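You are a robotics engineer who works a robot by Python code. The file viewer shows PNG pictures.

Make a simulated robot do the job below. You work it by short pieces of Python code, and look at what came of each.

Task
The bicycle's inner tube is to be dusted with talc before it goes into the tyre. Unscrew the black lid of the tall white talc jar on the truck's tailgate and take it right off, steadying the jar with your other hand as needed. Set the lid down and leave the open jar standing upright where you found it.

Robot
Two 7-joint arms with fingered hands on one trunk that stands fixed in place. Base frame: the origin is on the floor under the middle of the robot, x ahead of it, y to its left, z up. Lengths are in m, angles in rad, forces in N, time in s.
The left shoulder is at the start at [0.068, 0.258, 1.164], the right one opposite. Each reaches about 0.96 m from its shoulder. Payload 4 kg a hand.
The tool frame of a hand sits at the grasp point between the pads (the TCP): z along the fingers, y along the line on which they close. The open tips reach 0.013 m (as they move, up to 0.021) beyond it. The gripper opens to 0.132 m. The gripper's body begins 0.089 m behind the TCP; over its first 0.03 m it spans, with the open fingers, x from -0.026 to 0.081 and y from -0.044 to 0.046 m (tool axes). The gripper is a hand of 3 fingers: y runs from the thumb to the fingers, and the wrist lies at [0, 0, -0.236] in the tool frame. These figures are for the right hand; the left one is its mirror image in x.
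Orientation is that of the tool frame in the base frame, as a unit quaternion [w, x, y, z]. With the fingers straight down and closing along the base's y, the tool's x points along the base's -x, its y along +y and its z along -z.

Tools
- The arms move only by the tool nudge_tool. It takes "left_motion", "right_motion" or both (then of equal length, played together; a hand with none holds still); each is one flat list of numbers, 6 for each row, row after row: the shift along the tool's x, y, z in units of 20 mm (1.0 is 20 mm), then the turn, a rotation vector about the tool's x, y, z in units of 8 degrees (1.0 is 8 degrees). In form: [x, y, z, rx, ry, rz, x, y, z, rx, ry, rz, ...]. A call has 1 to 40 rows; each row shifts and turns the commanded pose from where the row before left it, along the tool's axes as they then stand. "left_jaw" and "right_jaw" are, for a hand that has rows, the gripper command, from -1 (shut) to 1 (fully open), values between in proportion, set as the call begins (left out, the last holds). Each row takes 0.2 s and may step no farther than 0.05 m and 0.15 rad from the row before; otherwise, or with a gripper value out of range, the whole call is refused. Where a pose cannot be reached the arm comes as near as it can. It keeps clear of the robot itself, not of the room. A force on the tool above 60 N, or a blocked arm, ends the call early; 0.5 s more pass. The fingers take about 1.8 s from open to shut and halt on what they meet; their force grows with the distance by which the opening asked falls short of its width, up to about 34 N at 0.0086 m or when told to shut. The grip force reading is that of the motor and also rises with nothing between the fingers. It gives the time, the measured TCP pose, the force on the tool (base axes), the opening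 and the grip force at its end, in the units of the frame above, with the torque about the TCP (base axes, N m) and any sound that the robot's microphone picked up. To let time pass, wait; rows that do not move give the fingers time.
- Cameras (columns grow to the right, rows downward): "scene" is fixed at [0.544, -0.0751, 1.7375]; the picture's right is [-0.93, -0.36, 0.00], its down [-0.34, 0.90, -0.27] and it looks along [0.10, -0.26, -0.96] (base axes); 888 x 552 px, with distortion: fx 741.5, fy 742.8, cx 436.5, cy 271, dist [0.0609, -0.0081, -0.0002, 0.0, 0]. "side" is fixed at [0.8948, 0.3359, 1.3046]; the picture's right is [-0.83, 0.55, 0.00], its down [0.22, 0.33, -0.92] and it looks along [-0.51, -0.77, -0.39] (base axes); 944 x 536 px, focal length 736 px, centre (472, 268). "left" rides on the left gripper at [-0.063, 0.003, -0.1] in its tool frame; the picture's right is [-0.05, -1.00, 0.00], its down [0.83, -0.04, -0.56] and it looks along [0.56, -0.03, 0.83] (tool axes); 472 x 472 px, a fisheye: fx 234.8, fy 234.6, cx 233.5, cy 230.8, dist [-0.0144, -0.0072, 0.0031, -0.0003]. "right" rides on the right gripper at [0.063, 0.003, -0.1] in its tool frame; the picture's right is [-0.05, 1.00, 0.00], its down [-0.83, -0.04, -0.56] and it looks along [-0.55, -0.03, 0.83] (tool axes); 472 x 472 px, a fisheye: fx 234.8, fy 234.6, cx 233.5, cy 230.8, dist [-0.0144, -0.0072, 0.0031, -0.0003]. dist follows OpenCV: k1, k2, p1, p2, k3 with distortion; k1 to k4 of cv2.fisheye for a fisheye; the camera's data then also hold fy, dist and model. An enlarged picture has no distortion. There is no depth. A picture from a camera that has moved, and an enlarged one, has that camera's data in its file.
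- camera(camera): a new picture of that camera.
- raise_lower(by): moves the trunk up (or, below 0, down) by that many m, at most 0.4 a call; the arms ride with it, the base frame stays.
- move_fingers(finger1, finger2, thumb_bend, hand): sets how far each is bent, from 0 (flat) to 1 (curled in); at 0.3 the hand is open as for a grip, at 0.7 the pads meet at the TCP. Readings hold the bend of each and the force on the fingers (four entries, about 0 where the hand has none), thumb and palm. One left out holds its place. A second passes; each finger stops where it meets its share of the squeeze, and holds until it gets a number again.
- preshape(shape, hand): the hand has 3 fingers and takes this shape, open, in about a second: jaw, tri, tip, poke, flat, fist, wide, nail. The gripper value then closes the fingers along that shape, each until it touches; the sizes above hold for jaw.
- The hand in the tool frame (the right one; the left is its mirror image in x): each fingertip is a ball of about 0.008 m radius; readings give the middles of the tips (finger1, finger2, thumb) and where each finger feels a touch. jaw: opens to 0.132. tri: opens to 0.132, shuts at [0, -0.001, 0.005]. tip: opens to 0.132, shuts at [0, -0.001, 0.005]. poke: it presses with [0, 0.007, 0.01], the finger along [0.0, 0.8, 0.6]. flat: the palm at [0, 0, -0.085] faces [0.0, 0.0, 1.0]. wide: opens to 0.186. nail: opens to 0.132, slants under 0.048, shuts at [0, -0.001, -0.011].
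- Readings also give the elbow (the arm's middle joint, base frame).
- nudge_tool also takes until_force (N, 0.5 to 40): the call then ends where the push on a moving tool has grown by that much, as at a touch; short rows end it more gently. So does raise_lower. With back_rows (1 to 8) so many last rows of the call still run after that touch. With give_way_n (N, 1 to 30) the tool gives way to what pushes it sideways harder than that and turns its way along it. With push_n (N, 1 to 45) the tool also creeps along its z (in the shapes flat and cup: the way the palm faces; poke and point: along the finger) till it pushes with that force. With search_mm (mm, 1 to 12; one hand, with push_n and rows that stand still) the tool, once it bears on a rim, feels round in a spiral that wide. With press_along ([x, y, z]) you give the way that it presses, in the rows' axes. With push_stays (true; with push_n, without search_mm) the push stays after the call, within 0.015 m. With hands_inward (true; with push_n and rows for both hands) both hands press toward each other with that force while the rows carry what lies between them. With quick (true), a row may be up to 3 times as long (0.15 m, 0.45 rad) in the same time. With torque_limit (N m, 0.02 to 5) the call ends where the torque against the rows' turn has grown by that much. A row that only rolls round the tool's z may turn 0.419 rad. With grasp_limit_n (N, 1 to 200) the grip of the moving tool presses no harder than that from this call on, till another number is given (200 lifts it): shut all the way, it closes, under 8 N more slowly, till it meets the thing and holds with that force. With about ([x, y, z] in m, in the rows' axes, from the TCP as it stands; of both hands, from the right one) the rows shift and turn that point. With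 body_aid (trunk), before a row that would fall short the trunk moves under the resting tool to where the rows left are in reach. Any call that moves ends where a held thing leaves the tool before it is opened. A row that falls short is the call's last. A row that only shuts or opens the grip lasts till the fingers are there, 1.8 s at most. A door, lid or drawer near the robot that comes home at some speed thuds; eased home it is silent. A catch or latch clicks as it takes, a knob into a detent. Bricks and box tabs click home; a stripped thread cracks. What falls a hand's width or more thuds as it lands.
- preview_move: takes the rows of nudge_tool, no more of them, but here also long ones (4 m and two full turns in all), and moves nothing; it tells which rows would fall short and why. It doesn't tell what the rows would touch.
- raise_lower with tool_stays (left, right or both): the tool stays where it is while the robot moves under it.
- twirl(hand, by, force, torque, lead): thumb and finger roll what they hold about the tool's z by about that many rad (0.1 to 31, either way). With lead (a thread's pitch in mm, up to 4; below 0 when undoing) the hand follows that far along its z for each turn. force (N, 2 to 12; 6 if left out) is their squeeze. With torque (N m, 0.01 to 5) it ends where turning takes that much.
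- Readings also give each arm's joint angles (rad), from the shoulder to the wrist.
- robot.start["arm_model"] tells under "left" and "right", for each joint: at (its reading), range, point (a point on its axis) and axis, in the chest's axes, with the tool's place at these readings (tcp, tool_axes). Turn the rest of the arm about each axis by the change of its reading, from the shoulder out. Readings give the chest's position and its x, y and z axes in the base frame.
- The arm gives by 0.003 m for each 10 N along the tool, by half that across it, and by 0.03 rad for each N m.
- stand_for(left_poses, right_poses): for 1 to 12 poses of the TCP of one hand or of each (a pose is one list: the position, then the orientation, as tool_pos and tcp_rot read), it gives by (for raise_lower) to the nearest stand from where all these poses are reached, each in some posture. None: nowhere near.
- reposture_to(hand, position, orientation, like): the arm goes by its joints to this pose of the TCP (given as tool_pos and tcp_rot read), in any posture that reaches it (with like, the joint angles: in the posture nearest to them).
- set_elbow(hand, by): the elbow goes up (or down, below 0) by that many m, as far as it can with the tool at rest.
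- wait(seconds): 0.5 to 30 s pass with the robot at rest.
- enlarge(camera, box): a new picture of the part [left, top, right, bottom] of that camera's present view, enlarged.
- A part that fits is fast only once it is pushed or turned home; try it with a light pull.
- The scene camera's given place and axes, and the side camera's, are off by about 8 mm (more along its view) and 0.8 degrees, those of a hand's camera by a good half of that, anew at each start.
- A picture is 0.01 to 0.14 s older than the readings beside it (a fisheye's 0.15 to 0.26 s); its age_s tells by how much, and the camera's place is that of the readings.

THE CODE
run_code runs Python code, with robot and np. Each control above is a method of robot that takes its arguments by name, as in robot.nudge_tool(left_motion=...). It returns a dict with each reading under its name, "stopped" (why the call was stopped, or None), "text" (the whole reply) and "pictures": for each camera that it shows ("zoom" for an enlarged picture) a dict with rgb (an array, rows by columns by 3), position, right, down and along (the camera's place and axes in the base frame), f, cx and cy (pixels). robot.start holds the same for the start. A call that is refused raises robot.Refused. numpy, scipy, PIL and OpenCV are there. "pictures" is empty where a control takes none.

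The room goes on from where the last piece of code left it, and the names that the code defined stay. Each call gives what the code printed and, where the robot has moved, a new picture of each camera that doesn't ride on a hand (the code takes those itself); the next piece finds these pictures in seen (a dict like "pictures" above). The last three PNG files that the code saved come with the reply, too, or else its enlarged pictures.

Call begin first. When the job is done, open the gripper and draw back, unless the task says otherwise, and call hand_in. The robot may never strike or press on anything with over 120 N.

Request:
begin()

```text
The code runs in /workdir/runs/start0.
t: 0.0
left_tool_pos: [0.4897, 0.0147, 1.1478]
left_tcp_rot: [0.0, 0.0, 1.0, 0.001]
left_ft_force: [0.0, 0.5, 0.5]
left_torque: [0.02, 0.02, 0.0]
left_opening: 0.1319
left_gripper_force: 0.2
left_shape: jaw
left_bend: [0.3, 0.3, 0.3]
left_finger forces: [0.0, 0.0, 0.0, 0.0, 0.0, 0.0]
left_fingertips: [[-0.0116, 0.0741, 0.0043], [0.0121, 0.0741, 0.0049], [0.0009, -0.0746, 0.0046]]
left_joint angles: [1.939, 0.347, -1.243, 1.478, -1.419, 1.972, -0.379]
left_elbow: [0.391, 0.3452, 1.2369]
right_tool_pos: [0.5443, -0.4044, 1.0987]
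right_tcp_rot: [-0.001, -0.001, 1.0, 0.0]
right_ft_force: [-0.5, 0.2, -0.6]
right_torque: [0.01, -0.01, -0.04]
right_opening: 0.132
right_gripper_force: 0.0
right_shape: jaw
right_bend: [0.3, 0.3, 0.3]
right_finger forces: [0.0, 0.1, 0.1, 0.0, 0.0, 0.1]
right_fingertips: [[0.0122, 0.074, 0.0047], [-0.0115, 0.0741, 0.0045], [-0.0006, -0.0748, 0.0043]]
right_joint angles: [1.759, 1.136, -1.138, 1.506, -1.597, 2.012, 1.936]
right_elbow: [0.2353, -0.5549, 1.1796]
trunk travel left (down, up): [-0.2, 0.262]
chest position: [0.0346, -0.0007, 1.1699]
chest axes: [[0.9838, 0.0005, -0.1794], [-0.0002, 1.0, 0.0015], [0.1794, -0.0015, 0.9838]]
at 0 s; pictures: scene, side
```

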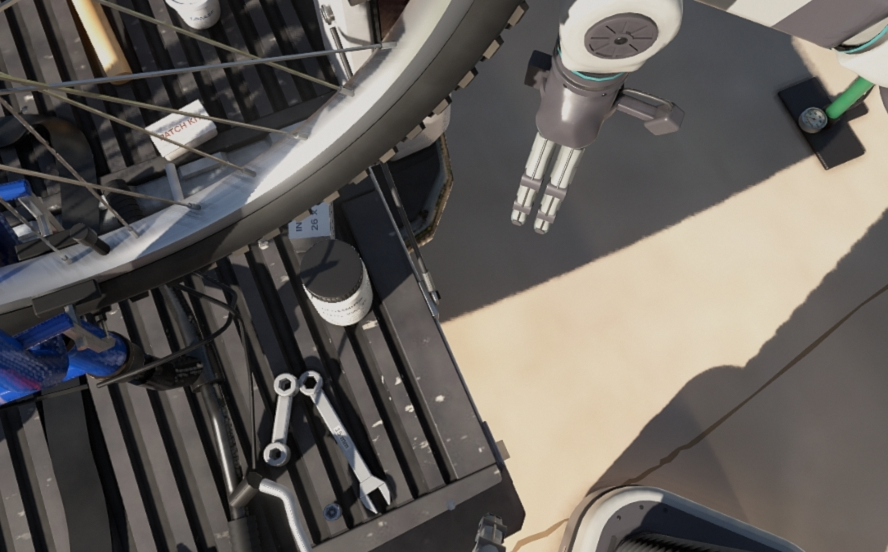

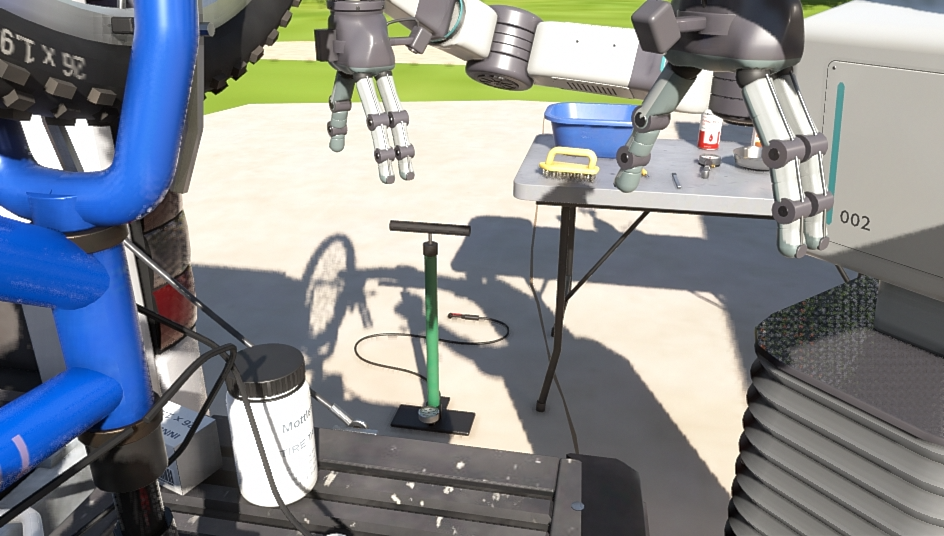

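```python
import json
from PIL import Image
print(robot.start.keys())
for k,v in robot.start.items():
    if k not in ('pictures','text'): print(k, v)
for c,p in robot.start['pictures'].items():
    print(c, {k:v for k,v in p.items() if k!='rgb'})
L=robot.camera(camera='left'); R=robot.camera(camera='right')
print(L['text']); 
pl=L['pictures']['left']; pr=R['pictures']['right']
print({k:v for k,v in pl.items() if k!='rgb'})
Image.fromarray(np.hstack([pl['rgb'],pr['rgb']])).resize((1888,944),Image.LANCZOS).save('hands.png')
z=robot.enlarge(camera='scene',box=[240,170,440,370]); Image.fromarray(z['pictures']['zoom']['rgb']).save('z1.png')
print({k:v for k,v in z['pictures']['zoom'].items() if k!='rgb'})
z2=robot.enlarge(camera='side',box=[150,320,390,536]); Image.fromarray(z2['pictures']['zoom']['rgb']).save('z2.png')
print({k:v for k,v in z2['pictures']['zoom'].items() if k!='rgb'})
```

```text
dict_keys(['stopped', 'text', 't', 'left_tool_pos', 'left_tcp_rot', 'left_ft_force', 'left_torque', 'left_opening', 'left_gripper_force', 'left_shape', 'left_bend', 'left_finger forces', 'left_fingertips', 'left_joint angles', 'left_elbow', 'right_tool_pos', 'right_tcp_rot', 'right_ft_force', 'right_torque', 'right_opening', 'right_gripper_force', 'right_shape', 'right_bend', 'right_finger forces', 'right_fingertips', 'right_joint angles', 'right_elbow', 'trunk travel left (down, up)', 'chest position', 'chest axes', 'pictures', 'arm_model'])
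stopped None
t 0.0
left_tool_pos [0.4897, 0.0147, 1.1478]
left_tcp_rot [0.0, 0.0, 1.0, 0.001]
left_ft_force [0.0, 0.5, 0.5]
left_torque [0.02, 0.02, 0.0]
left_opening 0.1319
left_gripper_force 0.2
left_shape jaw
left_bend [0.3, 0.3, 0.3]
left_finger forces [0.0, 0.0, 0.0, 0.0, 0.0, 0.0]
left_fingertips [[-0.0116, 0.0741, 0.0043], [0.0121, 0.0741, 0.0049], [0.0009, -0.0746, 0.0046]]
left_joint angles [1.939, 0.347, -1.243, 1.478, -1.419, 1.972, -0.379]
left_elbow [0.391, 0.3452, 1.2369]
right_tool_pos [0.5443, -0.4044, 1.0987]
right_tcp_rot [-0.001, -0.001, 1.0, 0.0]
right_ft_force [-0.5, 0.2, -0.6]
right_torque [0.01, -0.01, -0.04]
right_opening 0.132
right_gripper_force 0.0
right_shape jaw
right_bend [0.3, 0.3, 0.3]
right_finger forces [0.0, 0.1, 0.1, 0.0, 0.0, 0.1]
right_fingertips [[0.0122, 0.074, 0.0047], [-0.0115, 0.0741, 0.0045], [-0.0006, -0.0748, 0.0043]]
right_joint angles [1.759, 1.136, -1.138, 1.506, -1.597, 2.012, 1.936]
right_elbow [0.2353, -0.5549, 1.1796]
trunk travel left (down, up) [-0.2, 0.262]
chest position [0.0346, -0.0007, 1.1699]
chest axes [[0.9838, 0.0005, -0.1794], [-0.0002, 1.0, 0.0015], [0.1794, -0.0015, 0.9838]]
arm_model {'left': {'at': [1.93819, 0.34662, -1.24215, 1.47794, -1.41808, 1.97292, -0.37874], 'range': [[-1.15192, 2.96706], [-0.40143, 2.56563], [-2.56563, 2.56563], [0.03491, 2.51327], [-2.86234, 2.86234], [-2.00713, 2.00713], [-3.00197, 3.00197]], 'point': [[0.0346, 0.1864, -0.0001], [0.0346, 0.2599, -0.0002], [0.1239, 0.2946, 0.0346], [0.3379, 0.3474, 0.129], [0.3962, 0.2589, 0.1919], [0.4032, 0.0185, 0.2945], [0.4132, 0.0184, 0.2404]], 'axis': [[-0.0003, -1.0, 0.0015], [-0.3635, 0.0015, 0.9316], [-0.8763, -0.3401, -0.3414], [0.4461, -0.3049, -0.8414], [-0.2626, 0.8542, -0.4487], [0.9135, 0.3698, 0.1696], [-0.1832, 0.0019, 0.9831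]], 'slides': [False, False, False, False, False, False, False], 'tcp': [0.4465, 0.018, 0.0622], 'tool_axes': [[-0.9831, -0.0002, -0.1832], [0.0002, 1.0, -0.0019], [0.1832, -0.0019, -0.9831]]}, 'right': {'at': [1.75999, 1.13656, -1.13848, 1.50692, -1.5968, 2.01219, 1.93609], 'range': [[-1.15192, 2.96706], [-0.40143, 2.56563], [-2.56563, 2.56563], [0.03491, 2.51327], [-2.86234, 2.86234], [-2.00713, 2.00713], [-3.00197, 3.00197]], 'point': [[0.0345, -0.1829, 0.0005], [0.0345, -0.2564, 0.0006], [0.0765, -0.3488, 0.009], [0.1975, -0.5524, 0.0465], [0.2987, -0.5431, 0.1163], [0.4664, -0.4002, 0.2571], [0.4764, -0.4004, 0.203]], 'axis': [[-0.0003, -1.0, 0.0015], [0.1926, -0.0015, -0.9813], [0.4127, -0.9071, 0.0824], [-0.5479, -0.1749, 0.818], [0.7525, 0.324, 0.5733], [-0.351, 0.934, -0.0671], [0.1823, -0.0021, -0.9832]], 'slides': [False, False, False, False, False, False, False], 'tcp': [0.5095, -0.4008, 0.0247], 'tool_axes': [[-0.9832, -0.0001, -0.1823], [0.0003, 1.0, -0.0021], [0.1823, -0.0021, -0.9832]]}}
scene {'position': array([ 0.544 , -0.0751,  1.7375]), 'right': array([-0.9335, -0.3585,  0.    ]), 'down': array([-0.3448,  0.8979, -0.2738]), 'along': array([ 0.0982, -0.2556, -0.9618]), 'f': 741.5, 'cx': 436.5, 'cy': 271.0, 'fy': 742.8, 'dist': array([ 0.0609, -0.0081, -0.0002,  0.    ,  0.    ]), 'model': 'radial', 'age_s': 0.034}
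right {'position': array([ 0.4825, -0.4005,  1.1993]), 'right': array([0.0519, 0.9987, 0.001 ]), 'down': array([ 0.8307, -0.0437,  0.555 ]), 'along': array([ 0.5543, -0.0279, -0.8319]), 'f': 234.8, 'cx': 233.5, 'cy': 230.8, 'fy': 234.6, 'dist': array([-0.0144, -0.0072,  0.0031, -0.0003]), 'model': 'fisheye', 'age_s': 0.191}
left {'position': array([0.5527, 0.0185, 1.2471]), 'right': array([ 0.0518, -0.9986, -0.0023]), 'down': array([-0.8298, -0.0444,  0.5563]), 'along': array([-0.5557, -0.0269, -0.831 ]), 'f': 234.8, 'cx': 233.5, 'cy': 230.8, 'fy': 234.6, 'dist': array([-0.0144, -0.0072,  0.0031, -0.0003]), 'model': 'fisheye', 'age_s': 0.19}
side {'position': array([0.8948, 0.3359, 1.3046]), 'right': array([-0.8323,  0.5543,  0.    ]), 'down': array([ 0.2165,  0.3251, -0.9206]), 'along': array([-0.5102, -0.7662, -0.3906]), 'f': 736.3, 'cx': 472.0, 'cy': 268.0, 'age_s': 0.025}
taken
{'position': array([0.5527, 0.0185, 1.2471]), 'right': array([ 0.0518, -0.9986, -0.0023]), 'down': array([-0.8298, -0.0444,  0.5563]), 'along': array([-0.5557, -0.0269, -0.831 ]), 'f': 234.8, 'cx': 233.5, 'cy': 230.8, 'fy': 234.6, 'dist': array([-0.0144, -0.0072,  0.0031, -0.0003]), 'model': 'fisheye', 'age_s': 0.19}
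{'position': array([ 0.544 , -0.0751,  1.7375]), 'right': array([-0.9335, -0.3585,  0.    ]), 'down': array([-0.3448,  0.8979, -0.2738]), 'along': array([ 0.0982, -0.2556, -0.9618]), 'f': 2043.0, 'cx': 708.6, 'cy': 277.3, 'age_s': 0.034}
{'position': array([0.8948, 0.3359, 1.3046]), 'right': array([-0.8323,  0.5543,  0.    ]), 'down': array([ 0.2165,  0.3251, -0.9206]), 'along': array([-0.5102, -0.7662, -0.3906]), 'f': 1827.2, 'cx': 973.3, 'cy': -129.0, 'age_s': 0.025}
at 0 s; pictures: hands.png, z1.png, z2.png
```

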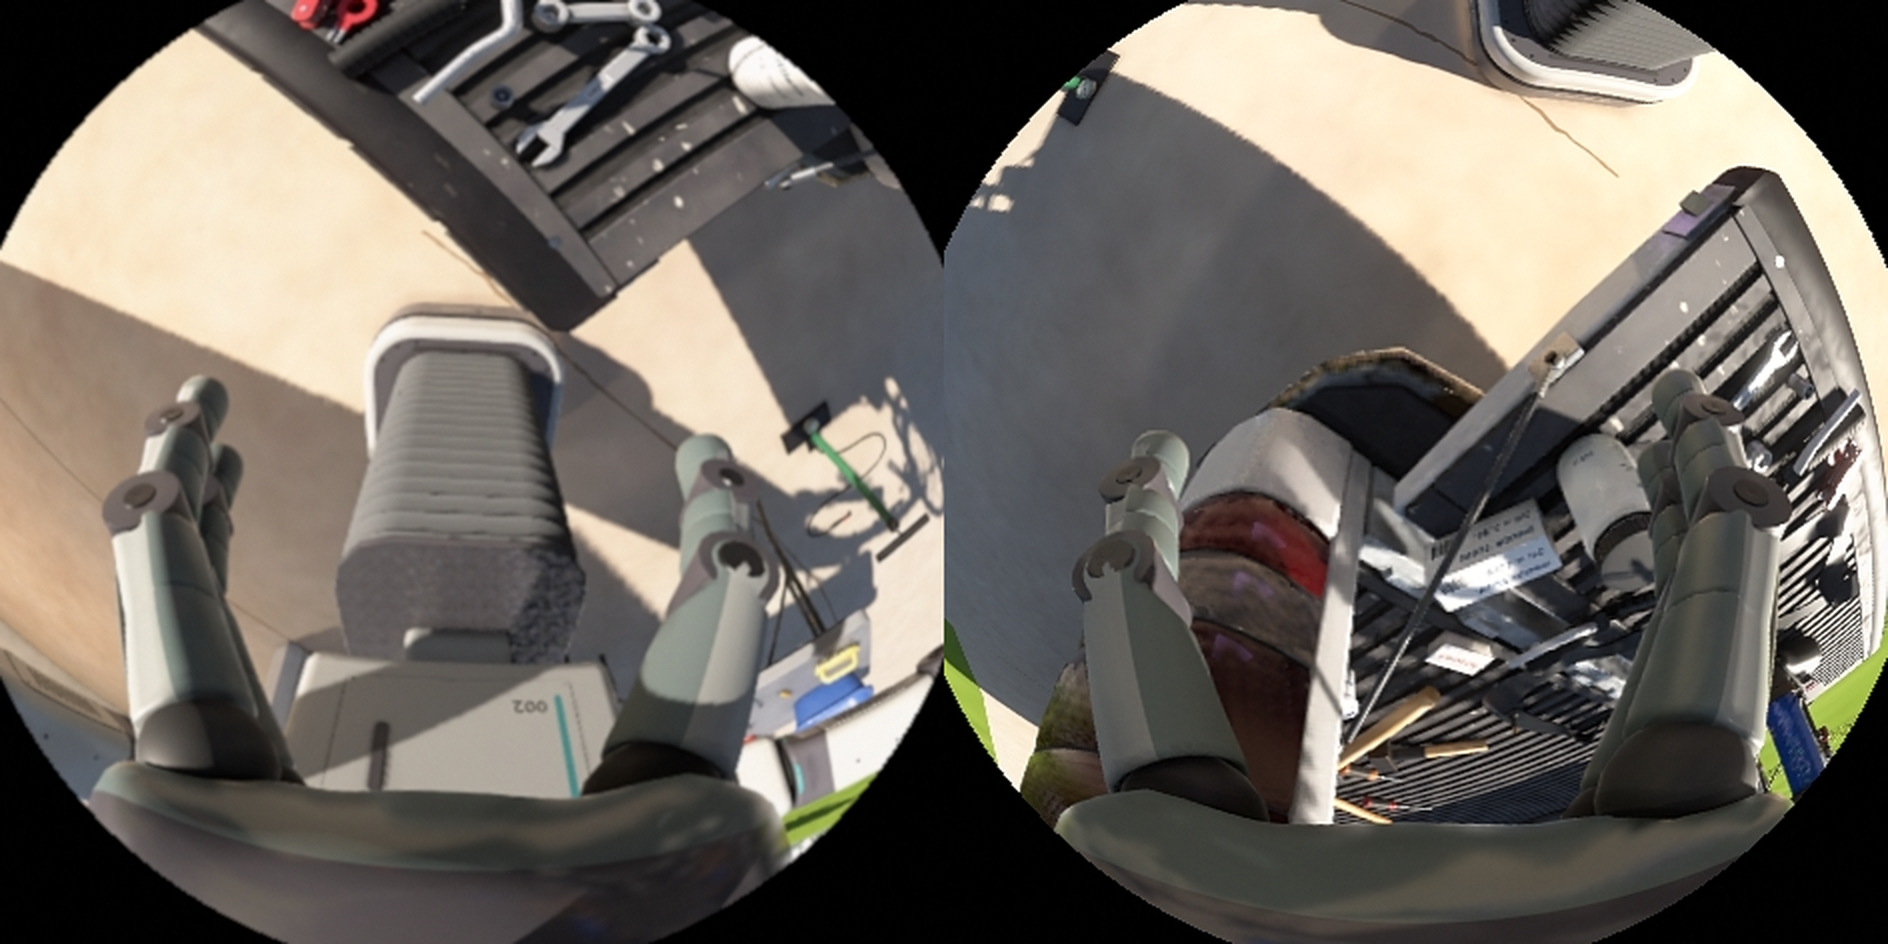

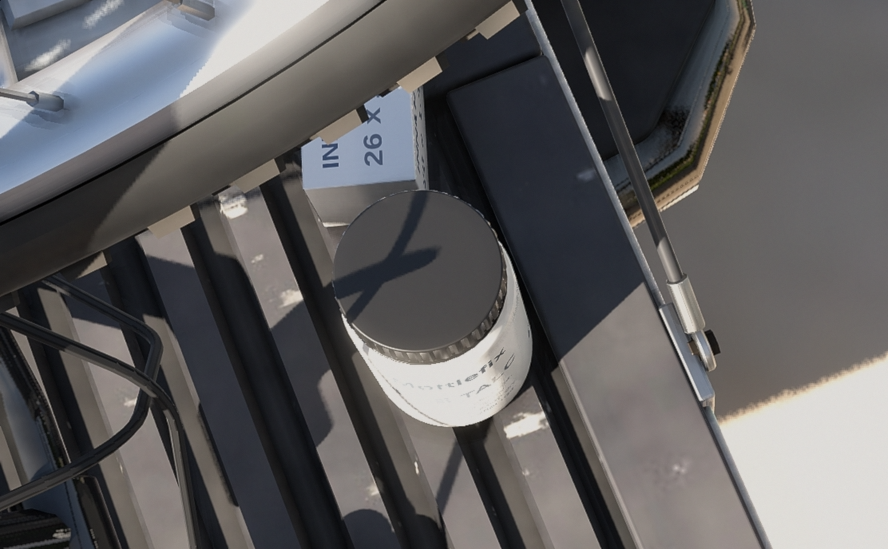

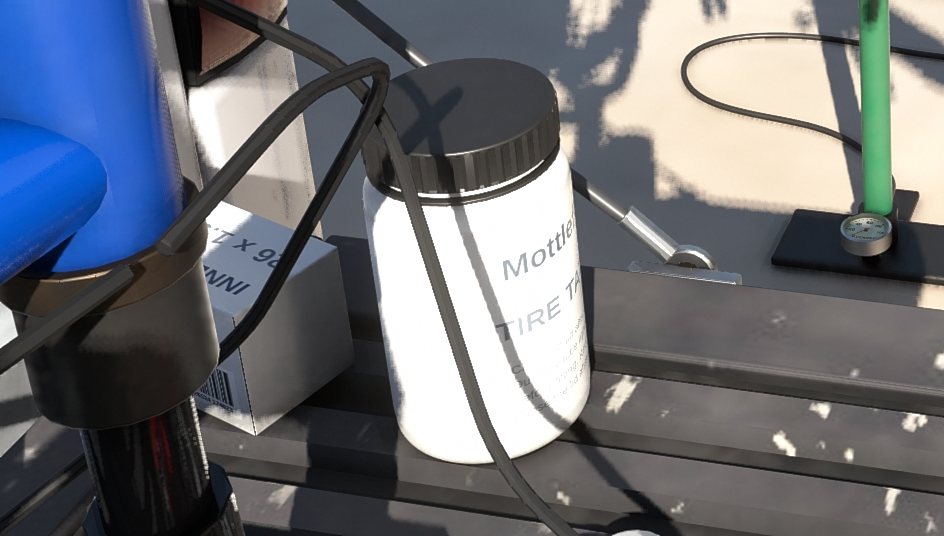

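```python
import cv2
from scipy.spatial.transform import Rotation as Rot
np.set_printoptions(precision=4,suppress=True)
def ray(p,u,v):
    f=p['f']; fy=p.get('fy',f); m=p.get('model',None)
    K=np.array([[f,0,p['cx']],[0,fy,p['cy']],[0,0,1.]])
    pt=np.array([[[u,v]]],float)
    if m=='fisheye':
        xd=(u-p['cx'])/f; yd=(v-p['cy'])/fy; td=np.hypot(xd,yd); th=td; k=p['dist']
        for i in range(20):
            th=td/(1+k[0]*th**2+k[1]*th**4+k[2]*th**6+k[3]*th**8)
        d=np.array([np.sin(th)*xd/td,np.sin(th)*yd/td,np.cos(th)])
    else:
        if m=='radial': x,y=cv2.undistortPoints(pt,K,np.array(p['dist'],float))[0,0]
        else: x,y=(u-p['cx'])/f,(v-p['cy'])/fy
        d=np.array([x,y,1.])
    d=d[0]*np.array(p['right'])+d[1]*np.array(p['down'])+d[2]*np.array(p['along'])
    return np.array(p['position'],float),d/np.linalg.norm(d)
def proj(p,X):
    X=np.atleast_2d(X)-p['position']; c=np.stack([X@p['right'],X@p['down'],X@p['along']],1)
    f=p['f']; fy=p.get('fy',f); m=p.get('model',None)
    if m=='fisheye':
        r=np.hypot(c[:,0],c[:,1]); th=np.arctan2(r,c[:,2]); k=p['dist']
        td=th*(1+k[0]*th**2+k[1]*th**4+k[2]*th**6+k[3]*th**8)
        x=td*c[:,0]/r; y=td*c[:,1]/r
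    else:
        x=c[:,0]/c[:,2]; y=c[:,1]/c[:,2]
        if m=='radial':
            k=p['dist']; r2=x*x+y*y; s=1+k[0]*r2+k[1]*r2**2+k[4]*r2**3
            x,y=x*s+2*k[2]*x*y+k[3]*(r2+2*x*x), y*s+k[2]*(r2+2*y*y)+2*k[3]*x*y
    return np.stack([f*x+p['cx'],fy*y+p['cy']],1)
def tri(*rays):
    A=np.zeros((3,3)); b=np.zeros(3)
    for o,d in rays:
        M=np.eye(3)-np.outer(d,d); A+=M; b+=M@o
    X=np.linalg.solve(A,b)
    return X,[round(float(np.linalg.norm(np.cross(X-o,d))),4) for o,d in rays]
def onz(r,z):
    o,d=r; return o+d*(z-o[2])/d[2]
Z1=z['pictures']['zoom']; Z2=z2['pictures']['zoom']
S0=robot.start['pictures']['scene']; D0=robot.start['pictures']['side']
print('lid top',tri(ray(Z1,419,270),ray(Z2,459,107)))
print('box corner',tri(ray(Z1,304,190),ray(Z2,236,325)))
print('box corner2',tri(ray(Z1,416,180),ray(Z2,338,248)))
print('cable end',tri(ray(Z1,703,350),ray(Z2,692,258)))
print('paint',tri(ray(Z1,524,425),ray(Z2,622,392)))
for i,(c,b) in enumerate([('scene',[100,0,330,180]),('scene',[180,300,560,552]),('side',[0,0,472,536])]):
    q=robot.enlarge(camera=c,box=b)['pictures']['zoom']; globals()['Q%d'%i]=q
    Image.fromarray(q['rgb']).save('q%d.png'%i)
```

```text
lid top (array([ 0.7306, -0.2421,  0.9693]), [0.0014, 0.0014])
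box corner (array([ 0.8122, -0.2754,  0.8871]), [0.0017, 0.0017])
box corner2 (array([ 0.7677, -0.2965,  0.8916]), [0.0024, 0.0024])
cable end (array([ 0.6274, -0.2816,  0.8414]), [0.0021, 0.0021])
paint (array([ 0.6887, -0.2203,  0.8387]), [0.0004, 0.0004])
at 0 s; pictures: q0.png, q1.png, q2.png
```

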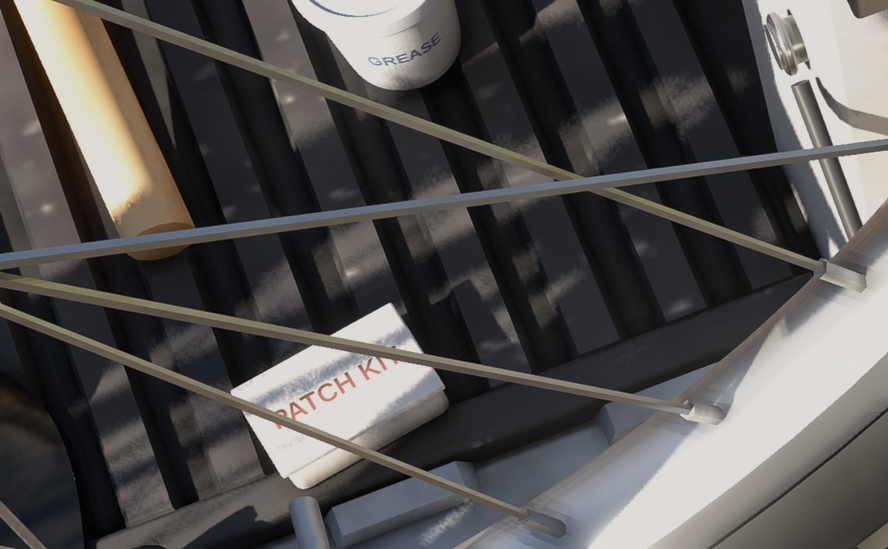

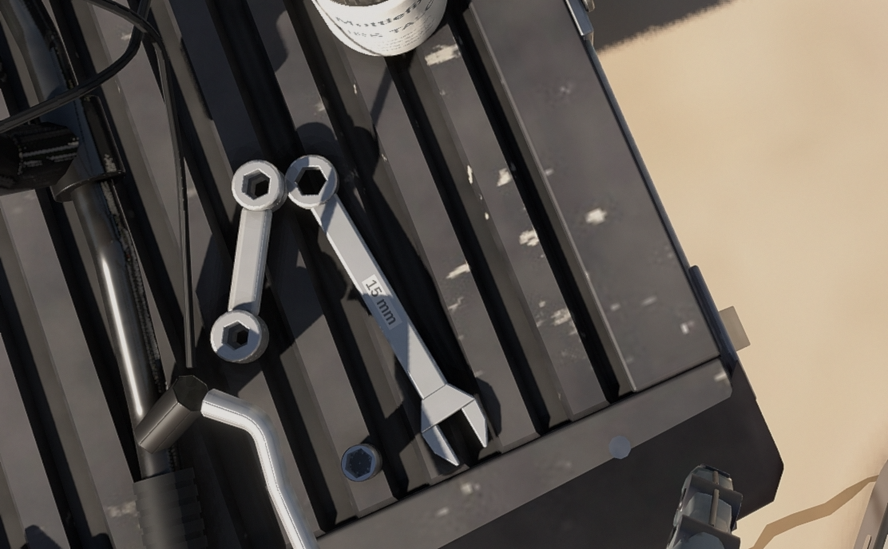

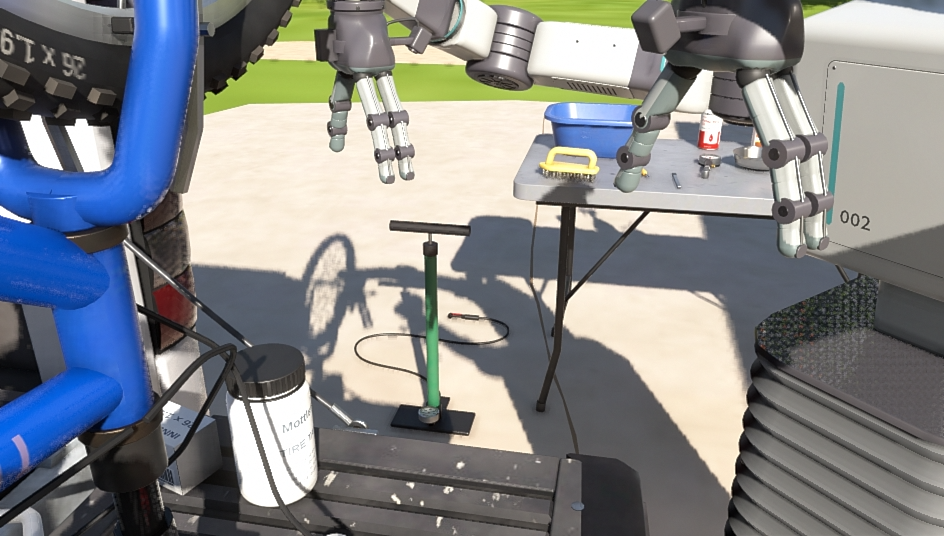

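```python
for n,(u,v) in dict(corner=(505,472),edge1=(440,320),edge2=(372,170),rear=(312,550),ring1=(311,382),ring2=(286,385),ring3=(277,455),jaw=(376,495),nut=(333,512)).items():
    print(n,onz(ray(S0,u,v),0.838))
print('bolt',tri(ray(Q1,620,447),ray(D0,577,507)))
print('headtube bottom',tri(ray(S0,130,360),ray(D0,120,440)))
print('cable apex',tri(ray(Z1,155,345),ray(Z2,380,68)))
print('stay', tri(ray(S0,430,297),ray(pr,(1553-944)/2,358/2)), tri(ray(D0,357,424),ray(pr,(1553-944)/2,358/2)))
# stay line: intersect planes of two cameras
def plane(p,a,b):
    o,d1=ray(p,*a); _,d2=ray(p,*b); n=np.cross(d1,d2); return o,n/np.linalg.norm(n)
def hit(r,pl):
    o,d=r; return o+d*((pl[0]-o)@pl[1])/(d@pl[1])
pl1=plane(pr,((1540-944)/2,395/2),((1365-944)/2,725/2))
for uv in [(345,418),(250,343),(125,242)]:
    print('stay pt',hit(ray(D0,*uv),pl1), hit(ray(D0,*uv),plane(Z1,(570,0),(678,280))))
# wheel: rays
for uv in [(0,335),(100,300),(250,245),(340,195),(420,130),(480,70),(528,5)]:
    r=ray(S0,*uv); print(uv,[onz(r,zz) for zz in (1.2,1.3,1.4)])
for uv in [(0,122),(100,125),(210,93),(260,50),(295,0)]:
    r=ray(D0,*uv); print(uv,[r[0]+r[1]*t for t in (0.4,0.5,0.6)])
```

```text
corner [ 0.4741 -0.1157  0.838 ]
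edge1 [ 0.6092 -0.2569  0.838 ]
edge2 [ 0.7639 -0.412   0.838 ]
rear [0.6498 0.0416 0.838 ]
ring1 [ 0.7273 -0.1301  0.838 ]
ring2 [ 0.7539 -0.1162  0.838 ]
ring3 [ 0.73   -0.0383  0.838 ]
jaw [ 0.6048 -0.0383  0.838 ]
nut [ 0.6438 -0.0037  0.838 ]
bolt (array([ 0.519 , -0.0582,  0.8389]), [0.002, 0.002])
headtube bottom (array([ 0.8612, -0.0792,  1.0371]), [0.0076, 0.0076])
cable apex (array([ 0.782 , -0.1648,  1.0391]), [0.0066, 0.0066])
stay (array([ 0.632 , -0.283 ,  0.8216]), [0.001, 0.001]) (array([ 0.6266, -0.2883,  0.8373]), [0.0019, 0.0019])
stay pt [ 0.6395 -0.2937  0.8471] [ 0.6387 -0.2959  0.8455]
stay pt [ 0.7118 -0.3587  0.9309] [ 0.7099 -0.3658  0.927 ]
stay pt [ 0.801  -0.4402  1.0371] [ 0.7994 -0.4532  1.0326]
(0, 335) [array([ 0.8758, -0.0602,  1.2   ]), array([ 0.814, -0.063,  1.3  ]), array([ 0.7523, -0.0658,  1.4   ])]
(100, 300) [array([ 0.8223, -0.1084,  1.2   ]), array([ 0.7705, -0.1022,  1.3   ]), array([ 0.7188, -0.096 ,  1.4   ])]
(250, 245) [array([ 0.7382, -0.1863,  1.2   ]), array([ 0.7021, -0.1656,  1.3   ]), array([ 0.666 , -0.1449,  1.4   ])]
(340, 195) [array([ 0.6906, -0.2482,  1.2   ]), array([ 0.6633, -0.216 ,  1.3   ]), array([ 0.6361, -0.1838,  1.4   ])]
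(420, 130) [array([ 0.6528, -0.3218,  1.2   ]), array([ 0.6326, -0.2759,  1.3   ]), array([ 0.6123, -0.23  ,  1.4   ])]
(480, 70) [array([ 0.6266, -0.3888,  1.2   ]), array([ 0.6113, -0.3305,  1.3   ]), array([ 0.5959, -0.2721,  1.4   ])]
(528, 5) [array([ 0.6101, -0.4595,  1.2   ]), array([ 0.5978, -0.3879,  1.3   ]), array([ 0.5855, -0.3164,  1.4   ])]
(0, 122) [array([ 0.8883, -0.058 ,  1.2355]), array([ 0.8867, -0.1565,  1.2182]), array([ 0.885 , -0.255 ,  1.2009])]
(100, 125) [array([ 0.8485, -0.0544,  1.2301]), array([ 0.8369, -0.1519,  1.2115]), array([ 0.8253, -0.2495,  1.1928])]
(210, 93) [array([ 0.7972, -0.0468,  1.2414]), array([ 0.7728, -0.1425,  1.2256]), array([ 0.7483, -0.2382,  1.2098])]
(260, 50) [array([ 0.7711, -0.042 ,  1.261 ]), array([ 0.7401, -0.1364,  1.2501]), array([ 0.7092, -0.2309,  1.2391])]
(295, 0) [array([ 0.7522, -0.0373,  1.2842]), array([ 0.7166, -0.1306,  1.2792]), array([ 0.6809, -0.2238,  1.2741])]
at 0 s; pictures: none, as the robot has not moved
```

```python
from scipy.optimize import least_squares
nip=[(388,45),(350,92),(303,137),(252,173),(195,207),(135,235),(68,258)]
out_scene=[(526,8),(494,50),(465,84),(441,110),(414,135),(386,160),(332,199),(278,234)]
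out_side=[(100,125),(210,93),(250,62),(277,35),(295,5)]
def wheel(x,R,ang):
    c=x[:3]; u=np.array([np.cos(x[3]),np.sin(x[3]),0])
    return c+R*(np.outer(np.sin(ang),u)+np.outer(-np.cos(ang),[0,0,1]))
for N in (28,32,36):
    def res(x):
        r=list((proj(S0,wheel(x,x[5],x[4]-np.arange(7)*2*np.pi/N))-nip).ravel())
        a=np.linspace(-1,2.2,3000)
        P=proj(S0,wheel(x,0.333,a))
        for q in out_scene: r.append(0.3*np.min(np.linalg.norm(P-q,axis=1)))
        P=proj(D0,wheel(x,0.333,a))
        for q in out_side: r.append(0.3*np.min(np.linalg.norm(P-q,axis=1)))
        return np.array(r)
    s=least_squares(res,[0.8,-0.15,1.53,-2.35,0.9,0.27],diff_step=1e-3)
    print(N,s.x,np.sqrt(np.mean(s.fun**2)))

def Rq(q): return Rot.from_quat([q[1],q[2],q[3],q[0]])
def qR(R): q=R.as_quat(); return [q[3],q[0],q[1],q[2]]
state=dict(robot.start)
def upd(r):
    for k,v in r.items():
        if k!='pictures': state[k]=v
    return r
def pose(h): return np.array(state[h+'_tool_pos']),Rq(state[h+'_tcp_rot'])
def rows_to(p0,R0,p1,R1,step=0.02,astep=0.1,n=None):
    rv=(R0.inv()*R1).as_rotvec()
    if n is None: n=max(1,int(np.ceil(max(np.linalg.norm(p1-p0)/step,np.linalg.norm(rv)/astep))))
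    rows=[]
    for i in range(n):
        Ri=R0*Rot.from_rotvec(rv*i/n)
        rows+=list(Ri.inv().apply((p1-p0)/n)/0.02)+list(rv/n/np.radians(8))
    return [float(a) for a in rows]
def side_R(hand,head,pitch=0):
    # fingers point along heading (deg), pitched down; camera up
    h=np.radians(head); t=np.radians(pitch)
    zt=np.array([np.cos(h)*np.cos(t),np.sin(h)*np.cos(t),-np.sin(t)])
    up=np.array([np.cos(h)*np.sin(t),np.sin(h)*np.sin(t),np.cos(t)])
    xt=up if hand=='right' else -up
    return Rot.from_matrix(np.stack([xt,np.cross(zt,xt),zt],1))
def down_R(yaw): return Rot.from_euler('z',yaw,degrees=True)*Rq([0,0,1,0])
def show(r,hs=('left','right')):
    print('t',r.get('t'),'stopped',r['stopped'])
    for h in hs:
        print(h,{k[len(h)+1:]:v for k,v in r.items() if k.startswith(h+'_')})
for hd in (-45,-30,-15):
    Rl=side_R('left',hd,0)
    print(hd,robot.stand_for(left_poses=[[0.73,-0.242,0.895]+qR(Rl),[0.6,-0.12,0.895]+qR(Rl)],right_poses=[[0.6,-0.12,0.96]+qR(down_R(0))])['text'])
p0,R0=pose('left')
print(robot.preview_move(left_motion=rows_to(p0,R0,np.array([0.52,-0.03,1.08]),side_R('left',-45,0),astep=0.12))['text'])
```

```text
28 [ 0.8749 -0.1264  1.4836 -2.6256  1.3754  0.2714] 9.369906001153717
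32 [ 0.8567 -0.1121  1.5252 -2.5903  1.2711  0.2717] 5.0904395105611755
36 [ 0.8253 -0.1106  1.5473 -2.4882  1.1097  0.2646] 1.997413021069172
-45 by: -0.1
-30 by: -0.2
-15 by: -0.2
every row is in reach
left fingertips at the last pose, as now bent (base frame): [[0.575, 0.02, 1.094], [0.575, 0.02, 1.07], [0.469, -0.085, 1.082]]
at 0 s; pictures: scene, side
```

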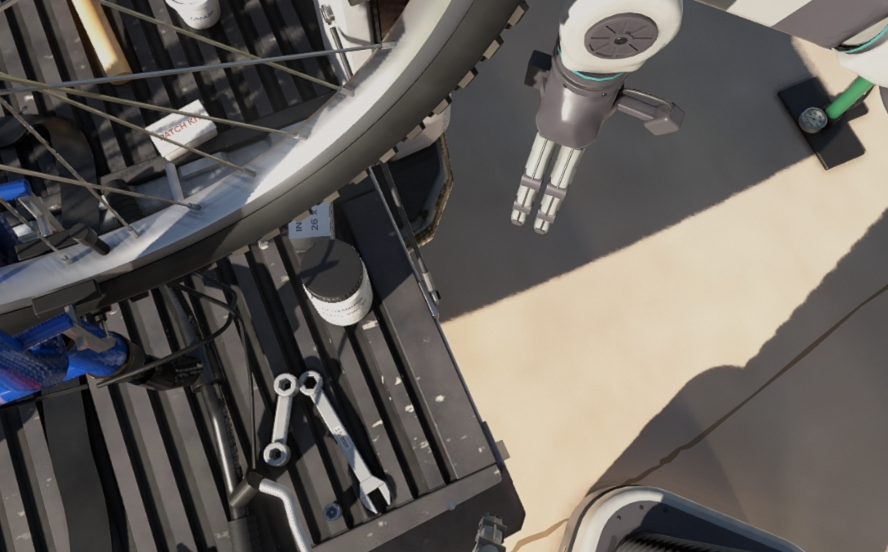

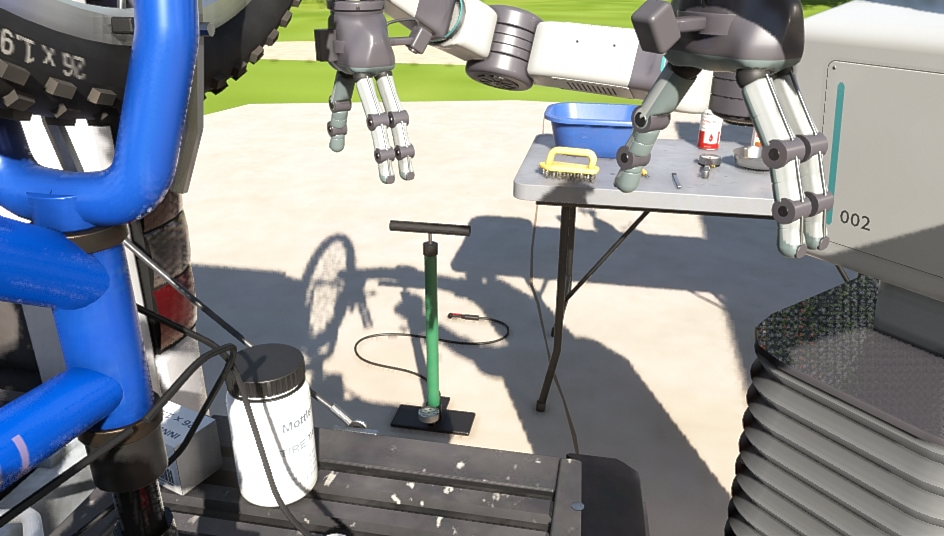

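```python
def move(h,p1,R1=None,step=0.02,astep=0.1,jaw=None,prev=True,**kw):
    p0,R0=pose(h)
    if R1 is None: R1=R0
    rows=rows_to(p0,R0,np.array(p1,float),R1,step,astep)
    assert len(rows)<=240,len(rows)/6
    if prev:
        t=robot.preview_move(**{h+'_motion':rows})['text']
        if 'every row is in reach' not in t:
            print('PREVIEW',t); return None
    a={h+'_motion':rows}
    if jaw is not None: a[h+'_jaw']=jaw
    r=upd(robot.nudge_tool(**a,**kw))
    p,R=pose(h)
    print(h,'at',p,'err',p-p1,'ang',round((R.inv()*R1).magnitude(),4),'F',r[h+'_ft_force'],'stop',r['stopped'],'elbow',r[h+'_elbow'],'q',r[h+'_joint angles'])
    return r
def snap(c,name=None,s=2):
    p=robot.camera(camera=c)['pictures'][c]
    im=Image.fromarray(p['rgb']); im.resize((im.width*s,im.height*s),Image.LANCZOS).save(name or c+'.png')
    return p
def zoom(c,box,name):
    p=robot.enlarge(camera=c,box=box)['pictures']['zoom']; Image.fromarray(p['rgb']).save(name); return p
r=move('right',[0.42,-0.42,1.12])
r=move('left',[0.52,-0.03,1.10],side_R('left',-45,0),astep=0.1)
print(r['text'])
PL1=snap('left'); PR1=snap('right')
```

```text
right at [ 0.4191 -0.4182  1.1218] err [-0.0009  0.0018  0.0018] ang 0.0 F [0.3, 0.3, 0.6] stop None elbow [0.1248, -0.5943, 1.1945] q [2.035, 1.464, -1.386, 1.869, -1.388, 2.016, 2.019]
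left at [ 0.5193 -0.0304  1.1002] err [-0.0007 -0.0004  0.0002] ang 0.0076 F [0.2, -0.4, 0.0] stop None elbow [0.2558, 0.5003, 1.0179] q [0.99, 0.846, -0.878, 2.381, -2.852, 0.632, -0.679]
t: 8.2
left_tool_pos: [0.5193, -0.0304, 1.1002]
left_tcp_rot: [0.655, 0.27, 0.651, -0.273]
left_ft_force: [0.2, -0.4, 0.0]
left_torque: [0.03, -0.02, 0.0]
left_opening: 0.1319
left_gripper_force: 0.0
left_shape: jaw
left_bend: [0.3, 0.3, 0.3]
left_finger forces: [0.0, 0.0, 0.0, 0.0, 0.0, 0.1]
left_fingertips: [[-0.0116, 0.0741, 0.0043], [0.0121, 0.0741, 0.0049], [0.0009, -0.0746, 0.0046]]
left_joint angles: [0.99, 0.846, -0.878, 2.381, -2.852, 0.632, -0.679]
left_elbow: [0.2558, 0.5003, 1.0179]
right_tool_pos: [0.4181, -0.4192, 1.1209]
right_tcp_rot: [-0.001, -0.001, 1.0, 0.0]
right_ft_force: [-0.3, 0.8, 0.1]
right_torque: [-0.01, -0.03, -0.03]
right_opening: 0.132
right_gripper_force: 0.0
right_shape: jaw
right_bend: [0.3, 0.3, 0.3]
right_finger forces: [0.0, 0.0, 0.1, 0.0, 0.0, 0.1]
right_fingertips: [[0.0122, 0.074, 0.0047], [-0.0115, 0.0741, 0.0045], [-0.0006, -0.0748, 0.0043]]
right_joint angles: [2.037, 1.463, -1.386, 1.866, -1.388, 2.018, 2.018]
right_elbow: [0.1301, -0.5916, 1.1943]
left joints allow a turn about the tool's z of: [2.269, -3.316]
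trunk travel left (down, up): [-0.205, 0.256]
chest position: [0.0309, -0.0012, 1.1742]
chest axes: [[0.9851, 0.0002, -0.1721], [0.0, 1.0, 0.001], [0.1721, -0.001, 0.9851]]
at 8 s; pictures: scene, side, left.png, right.png
```

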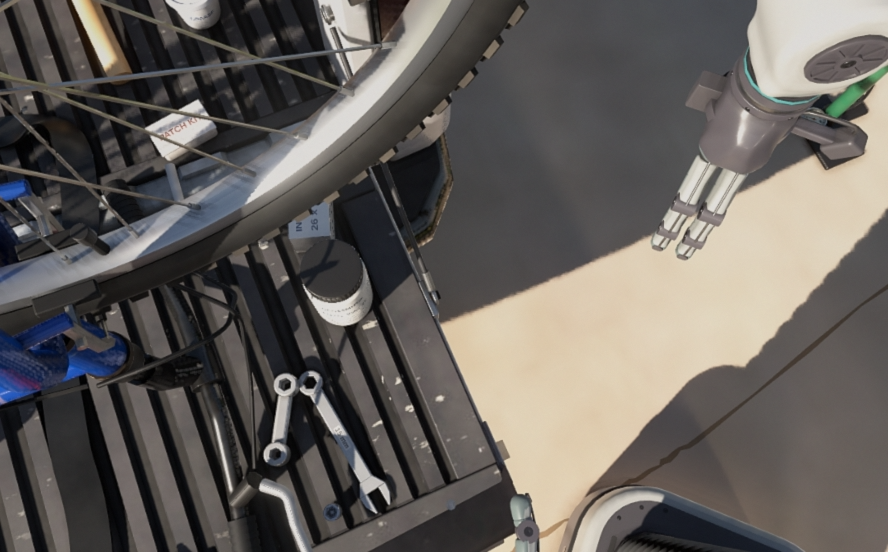

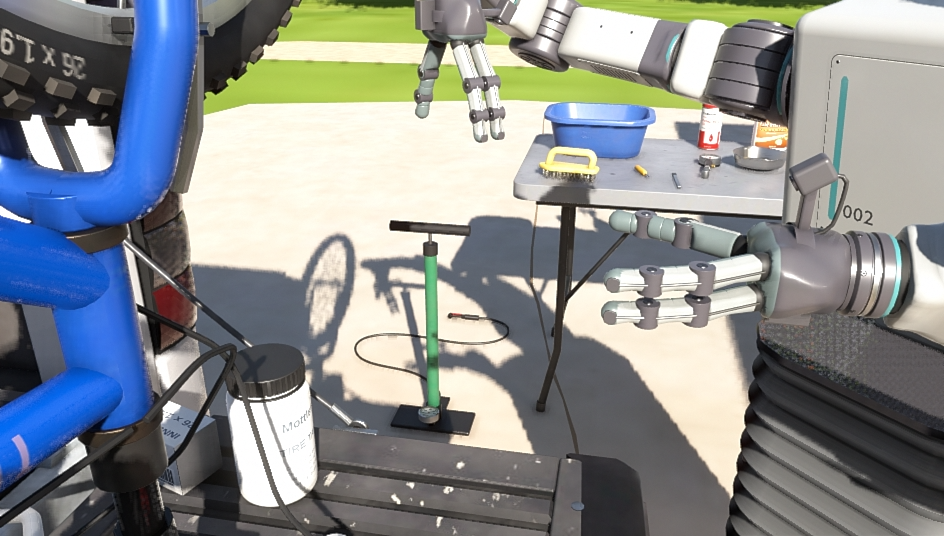

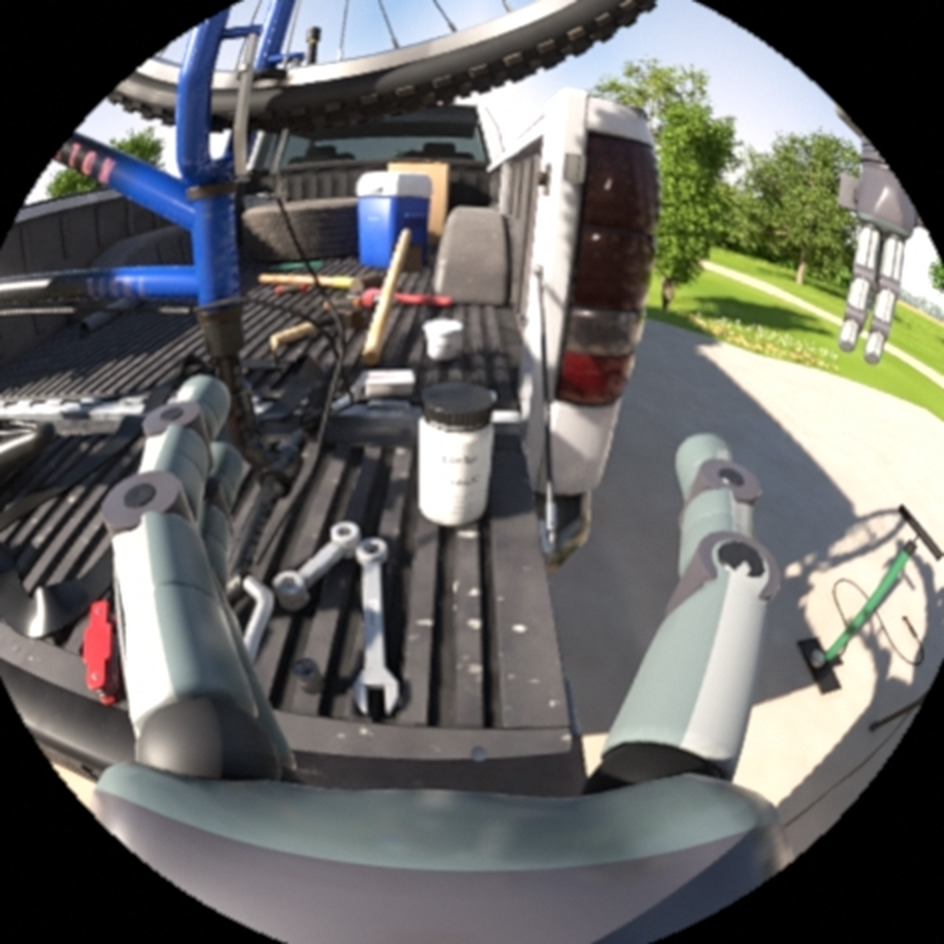

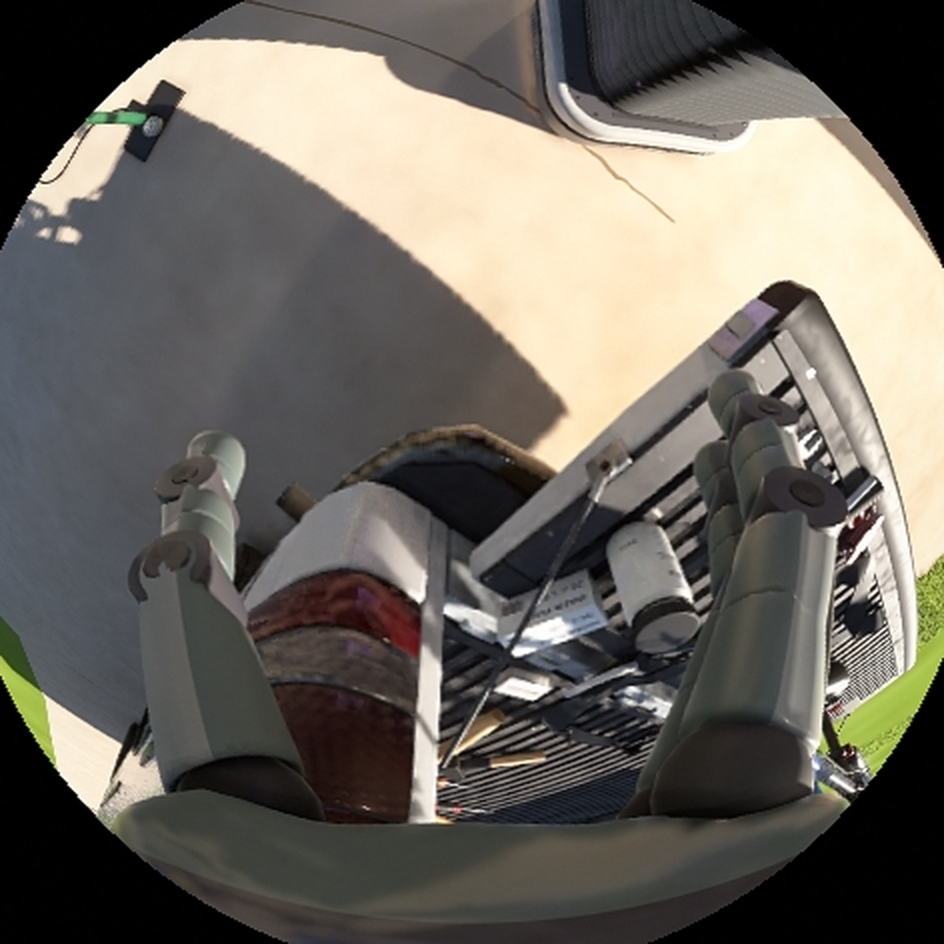

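```python
print('lid',tri(ray(Z1,419,270),ray(Z2,459,107),ray(PL1,458/2,397/2),ray(PR1,667/2,633/2)))
print('lid hands',tri(ray(PL1,458/2,397/2),ray(PR1,667/2,633/2)))
print('bolt',tri(ray(Q1,620,447),ray(D0,577,507),ray(PL1,479/2,754/2),ray(PR1,811/2,373/2)))
print('ring',tri(ray(Q1,311,180),ray(PL1,372/2,548/2)),tri(ray(Q1,258,185),ray(PL1,346/2,530/2)),tri(ray(Q1,237,337),ray(PL1,288/2,582/2)))
print('nut',tri(ray(Q1,360,461),ray(PL1,304/2,667/2)))
print('lever tip/base',tri(ray(Q1,205,403),ray(PL1,248/2,583/2)))
from PIL import ImageDraw
def circ(c,r,n=60): a=np.linspace(0,2*np.pi,n); return np.array(c)+r*np.stack([np.cos(a),np.sin(a),0*a],1)
def overlay(p,curves,name,s=1):
    im=Image.fromarray(p['rgb']); im=im.resize((im.width*s,im.height*s),Image.LANCZOS); d=ImageDraw.Draw(im)
    for c in curves:
        P=(proj(p,c)+0.5)*s; d.line([tuple(x) for x in P],fill=(255,0,0),width=1)
    im.save(name); return im
J=np.array([0.7306,-0.2421])
cur=[circ([*J,0.9693],0.033),circ([*J,0.953],0.033),circ([*J,0.84],0.034),circ([*J,0.94],0.036)]
overlay(Z1,cur,'o1.png'); overlay(Z2,cur,'o2.png')
ZL=zoom('left',[170,170,290,290],'zl.png'); overlay(ZL,cur,'o3.png')
for hd in (-45,-40,-35):
  for pt in (0,5,10,15):
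    Rl=side_R('left',hd,pt)
    print(hd,pt,robot.stand_for(left_poses=[[0.74,-0.25,0.895]+qR(Rl),[0.6,-0.12,0.895]+qR(Rl)],right_poses=[[0.6,-0.12,0.96]+qR(down_R(0))])['text'])
```

```text
lid (array([ 0.7311, -0.2397,  0.9726]), [0.0027, 0.0019, 0.0018, 0.0036])
lid hands (array([ 0.7314, -0.2391,  0.9734]), [0.0026, 0.0026])
bolt (array([ 0.5179, -0.058 ,  0.8404]), [0.003, 0.0018, 0.0016, 0.003])
ring (array([ 0.726 , -0.1288,  0.8496]), [0.0002, 0.0002]) (array([ 0.748 , -0.1154,  0.8652]), [0.0001, 0.0001]) (array([ 0.7267, -0.0391,  0.8625]), [0.0005, 0.0005])
nut (array([ 0.6427, -0.0052,  0.8646]), [0.0011, 0.0011])
lever tip/base (array([ 0.7233, -0.0047,  0.887 ]), [0.0009, 0.0009])
-45 0 by: -0.2
-45 5 by: -0.1
-45 10 by: -0.1
-45 15 by: -0.1
-40 0 by: -0.1
-40 5 by: -0.1
-40 10 by: -0.1
-40 15 by: -0.1
-35 0 by: -0.2
-35 5 by: -0.2
-35 10 by: -0.1
-35 15 by: -0.1
at 8 s; pictures: scene, side, o2.png, zl.png, o3.png
```

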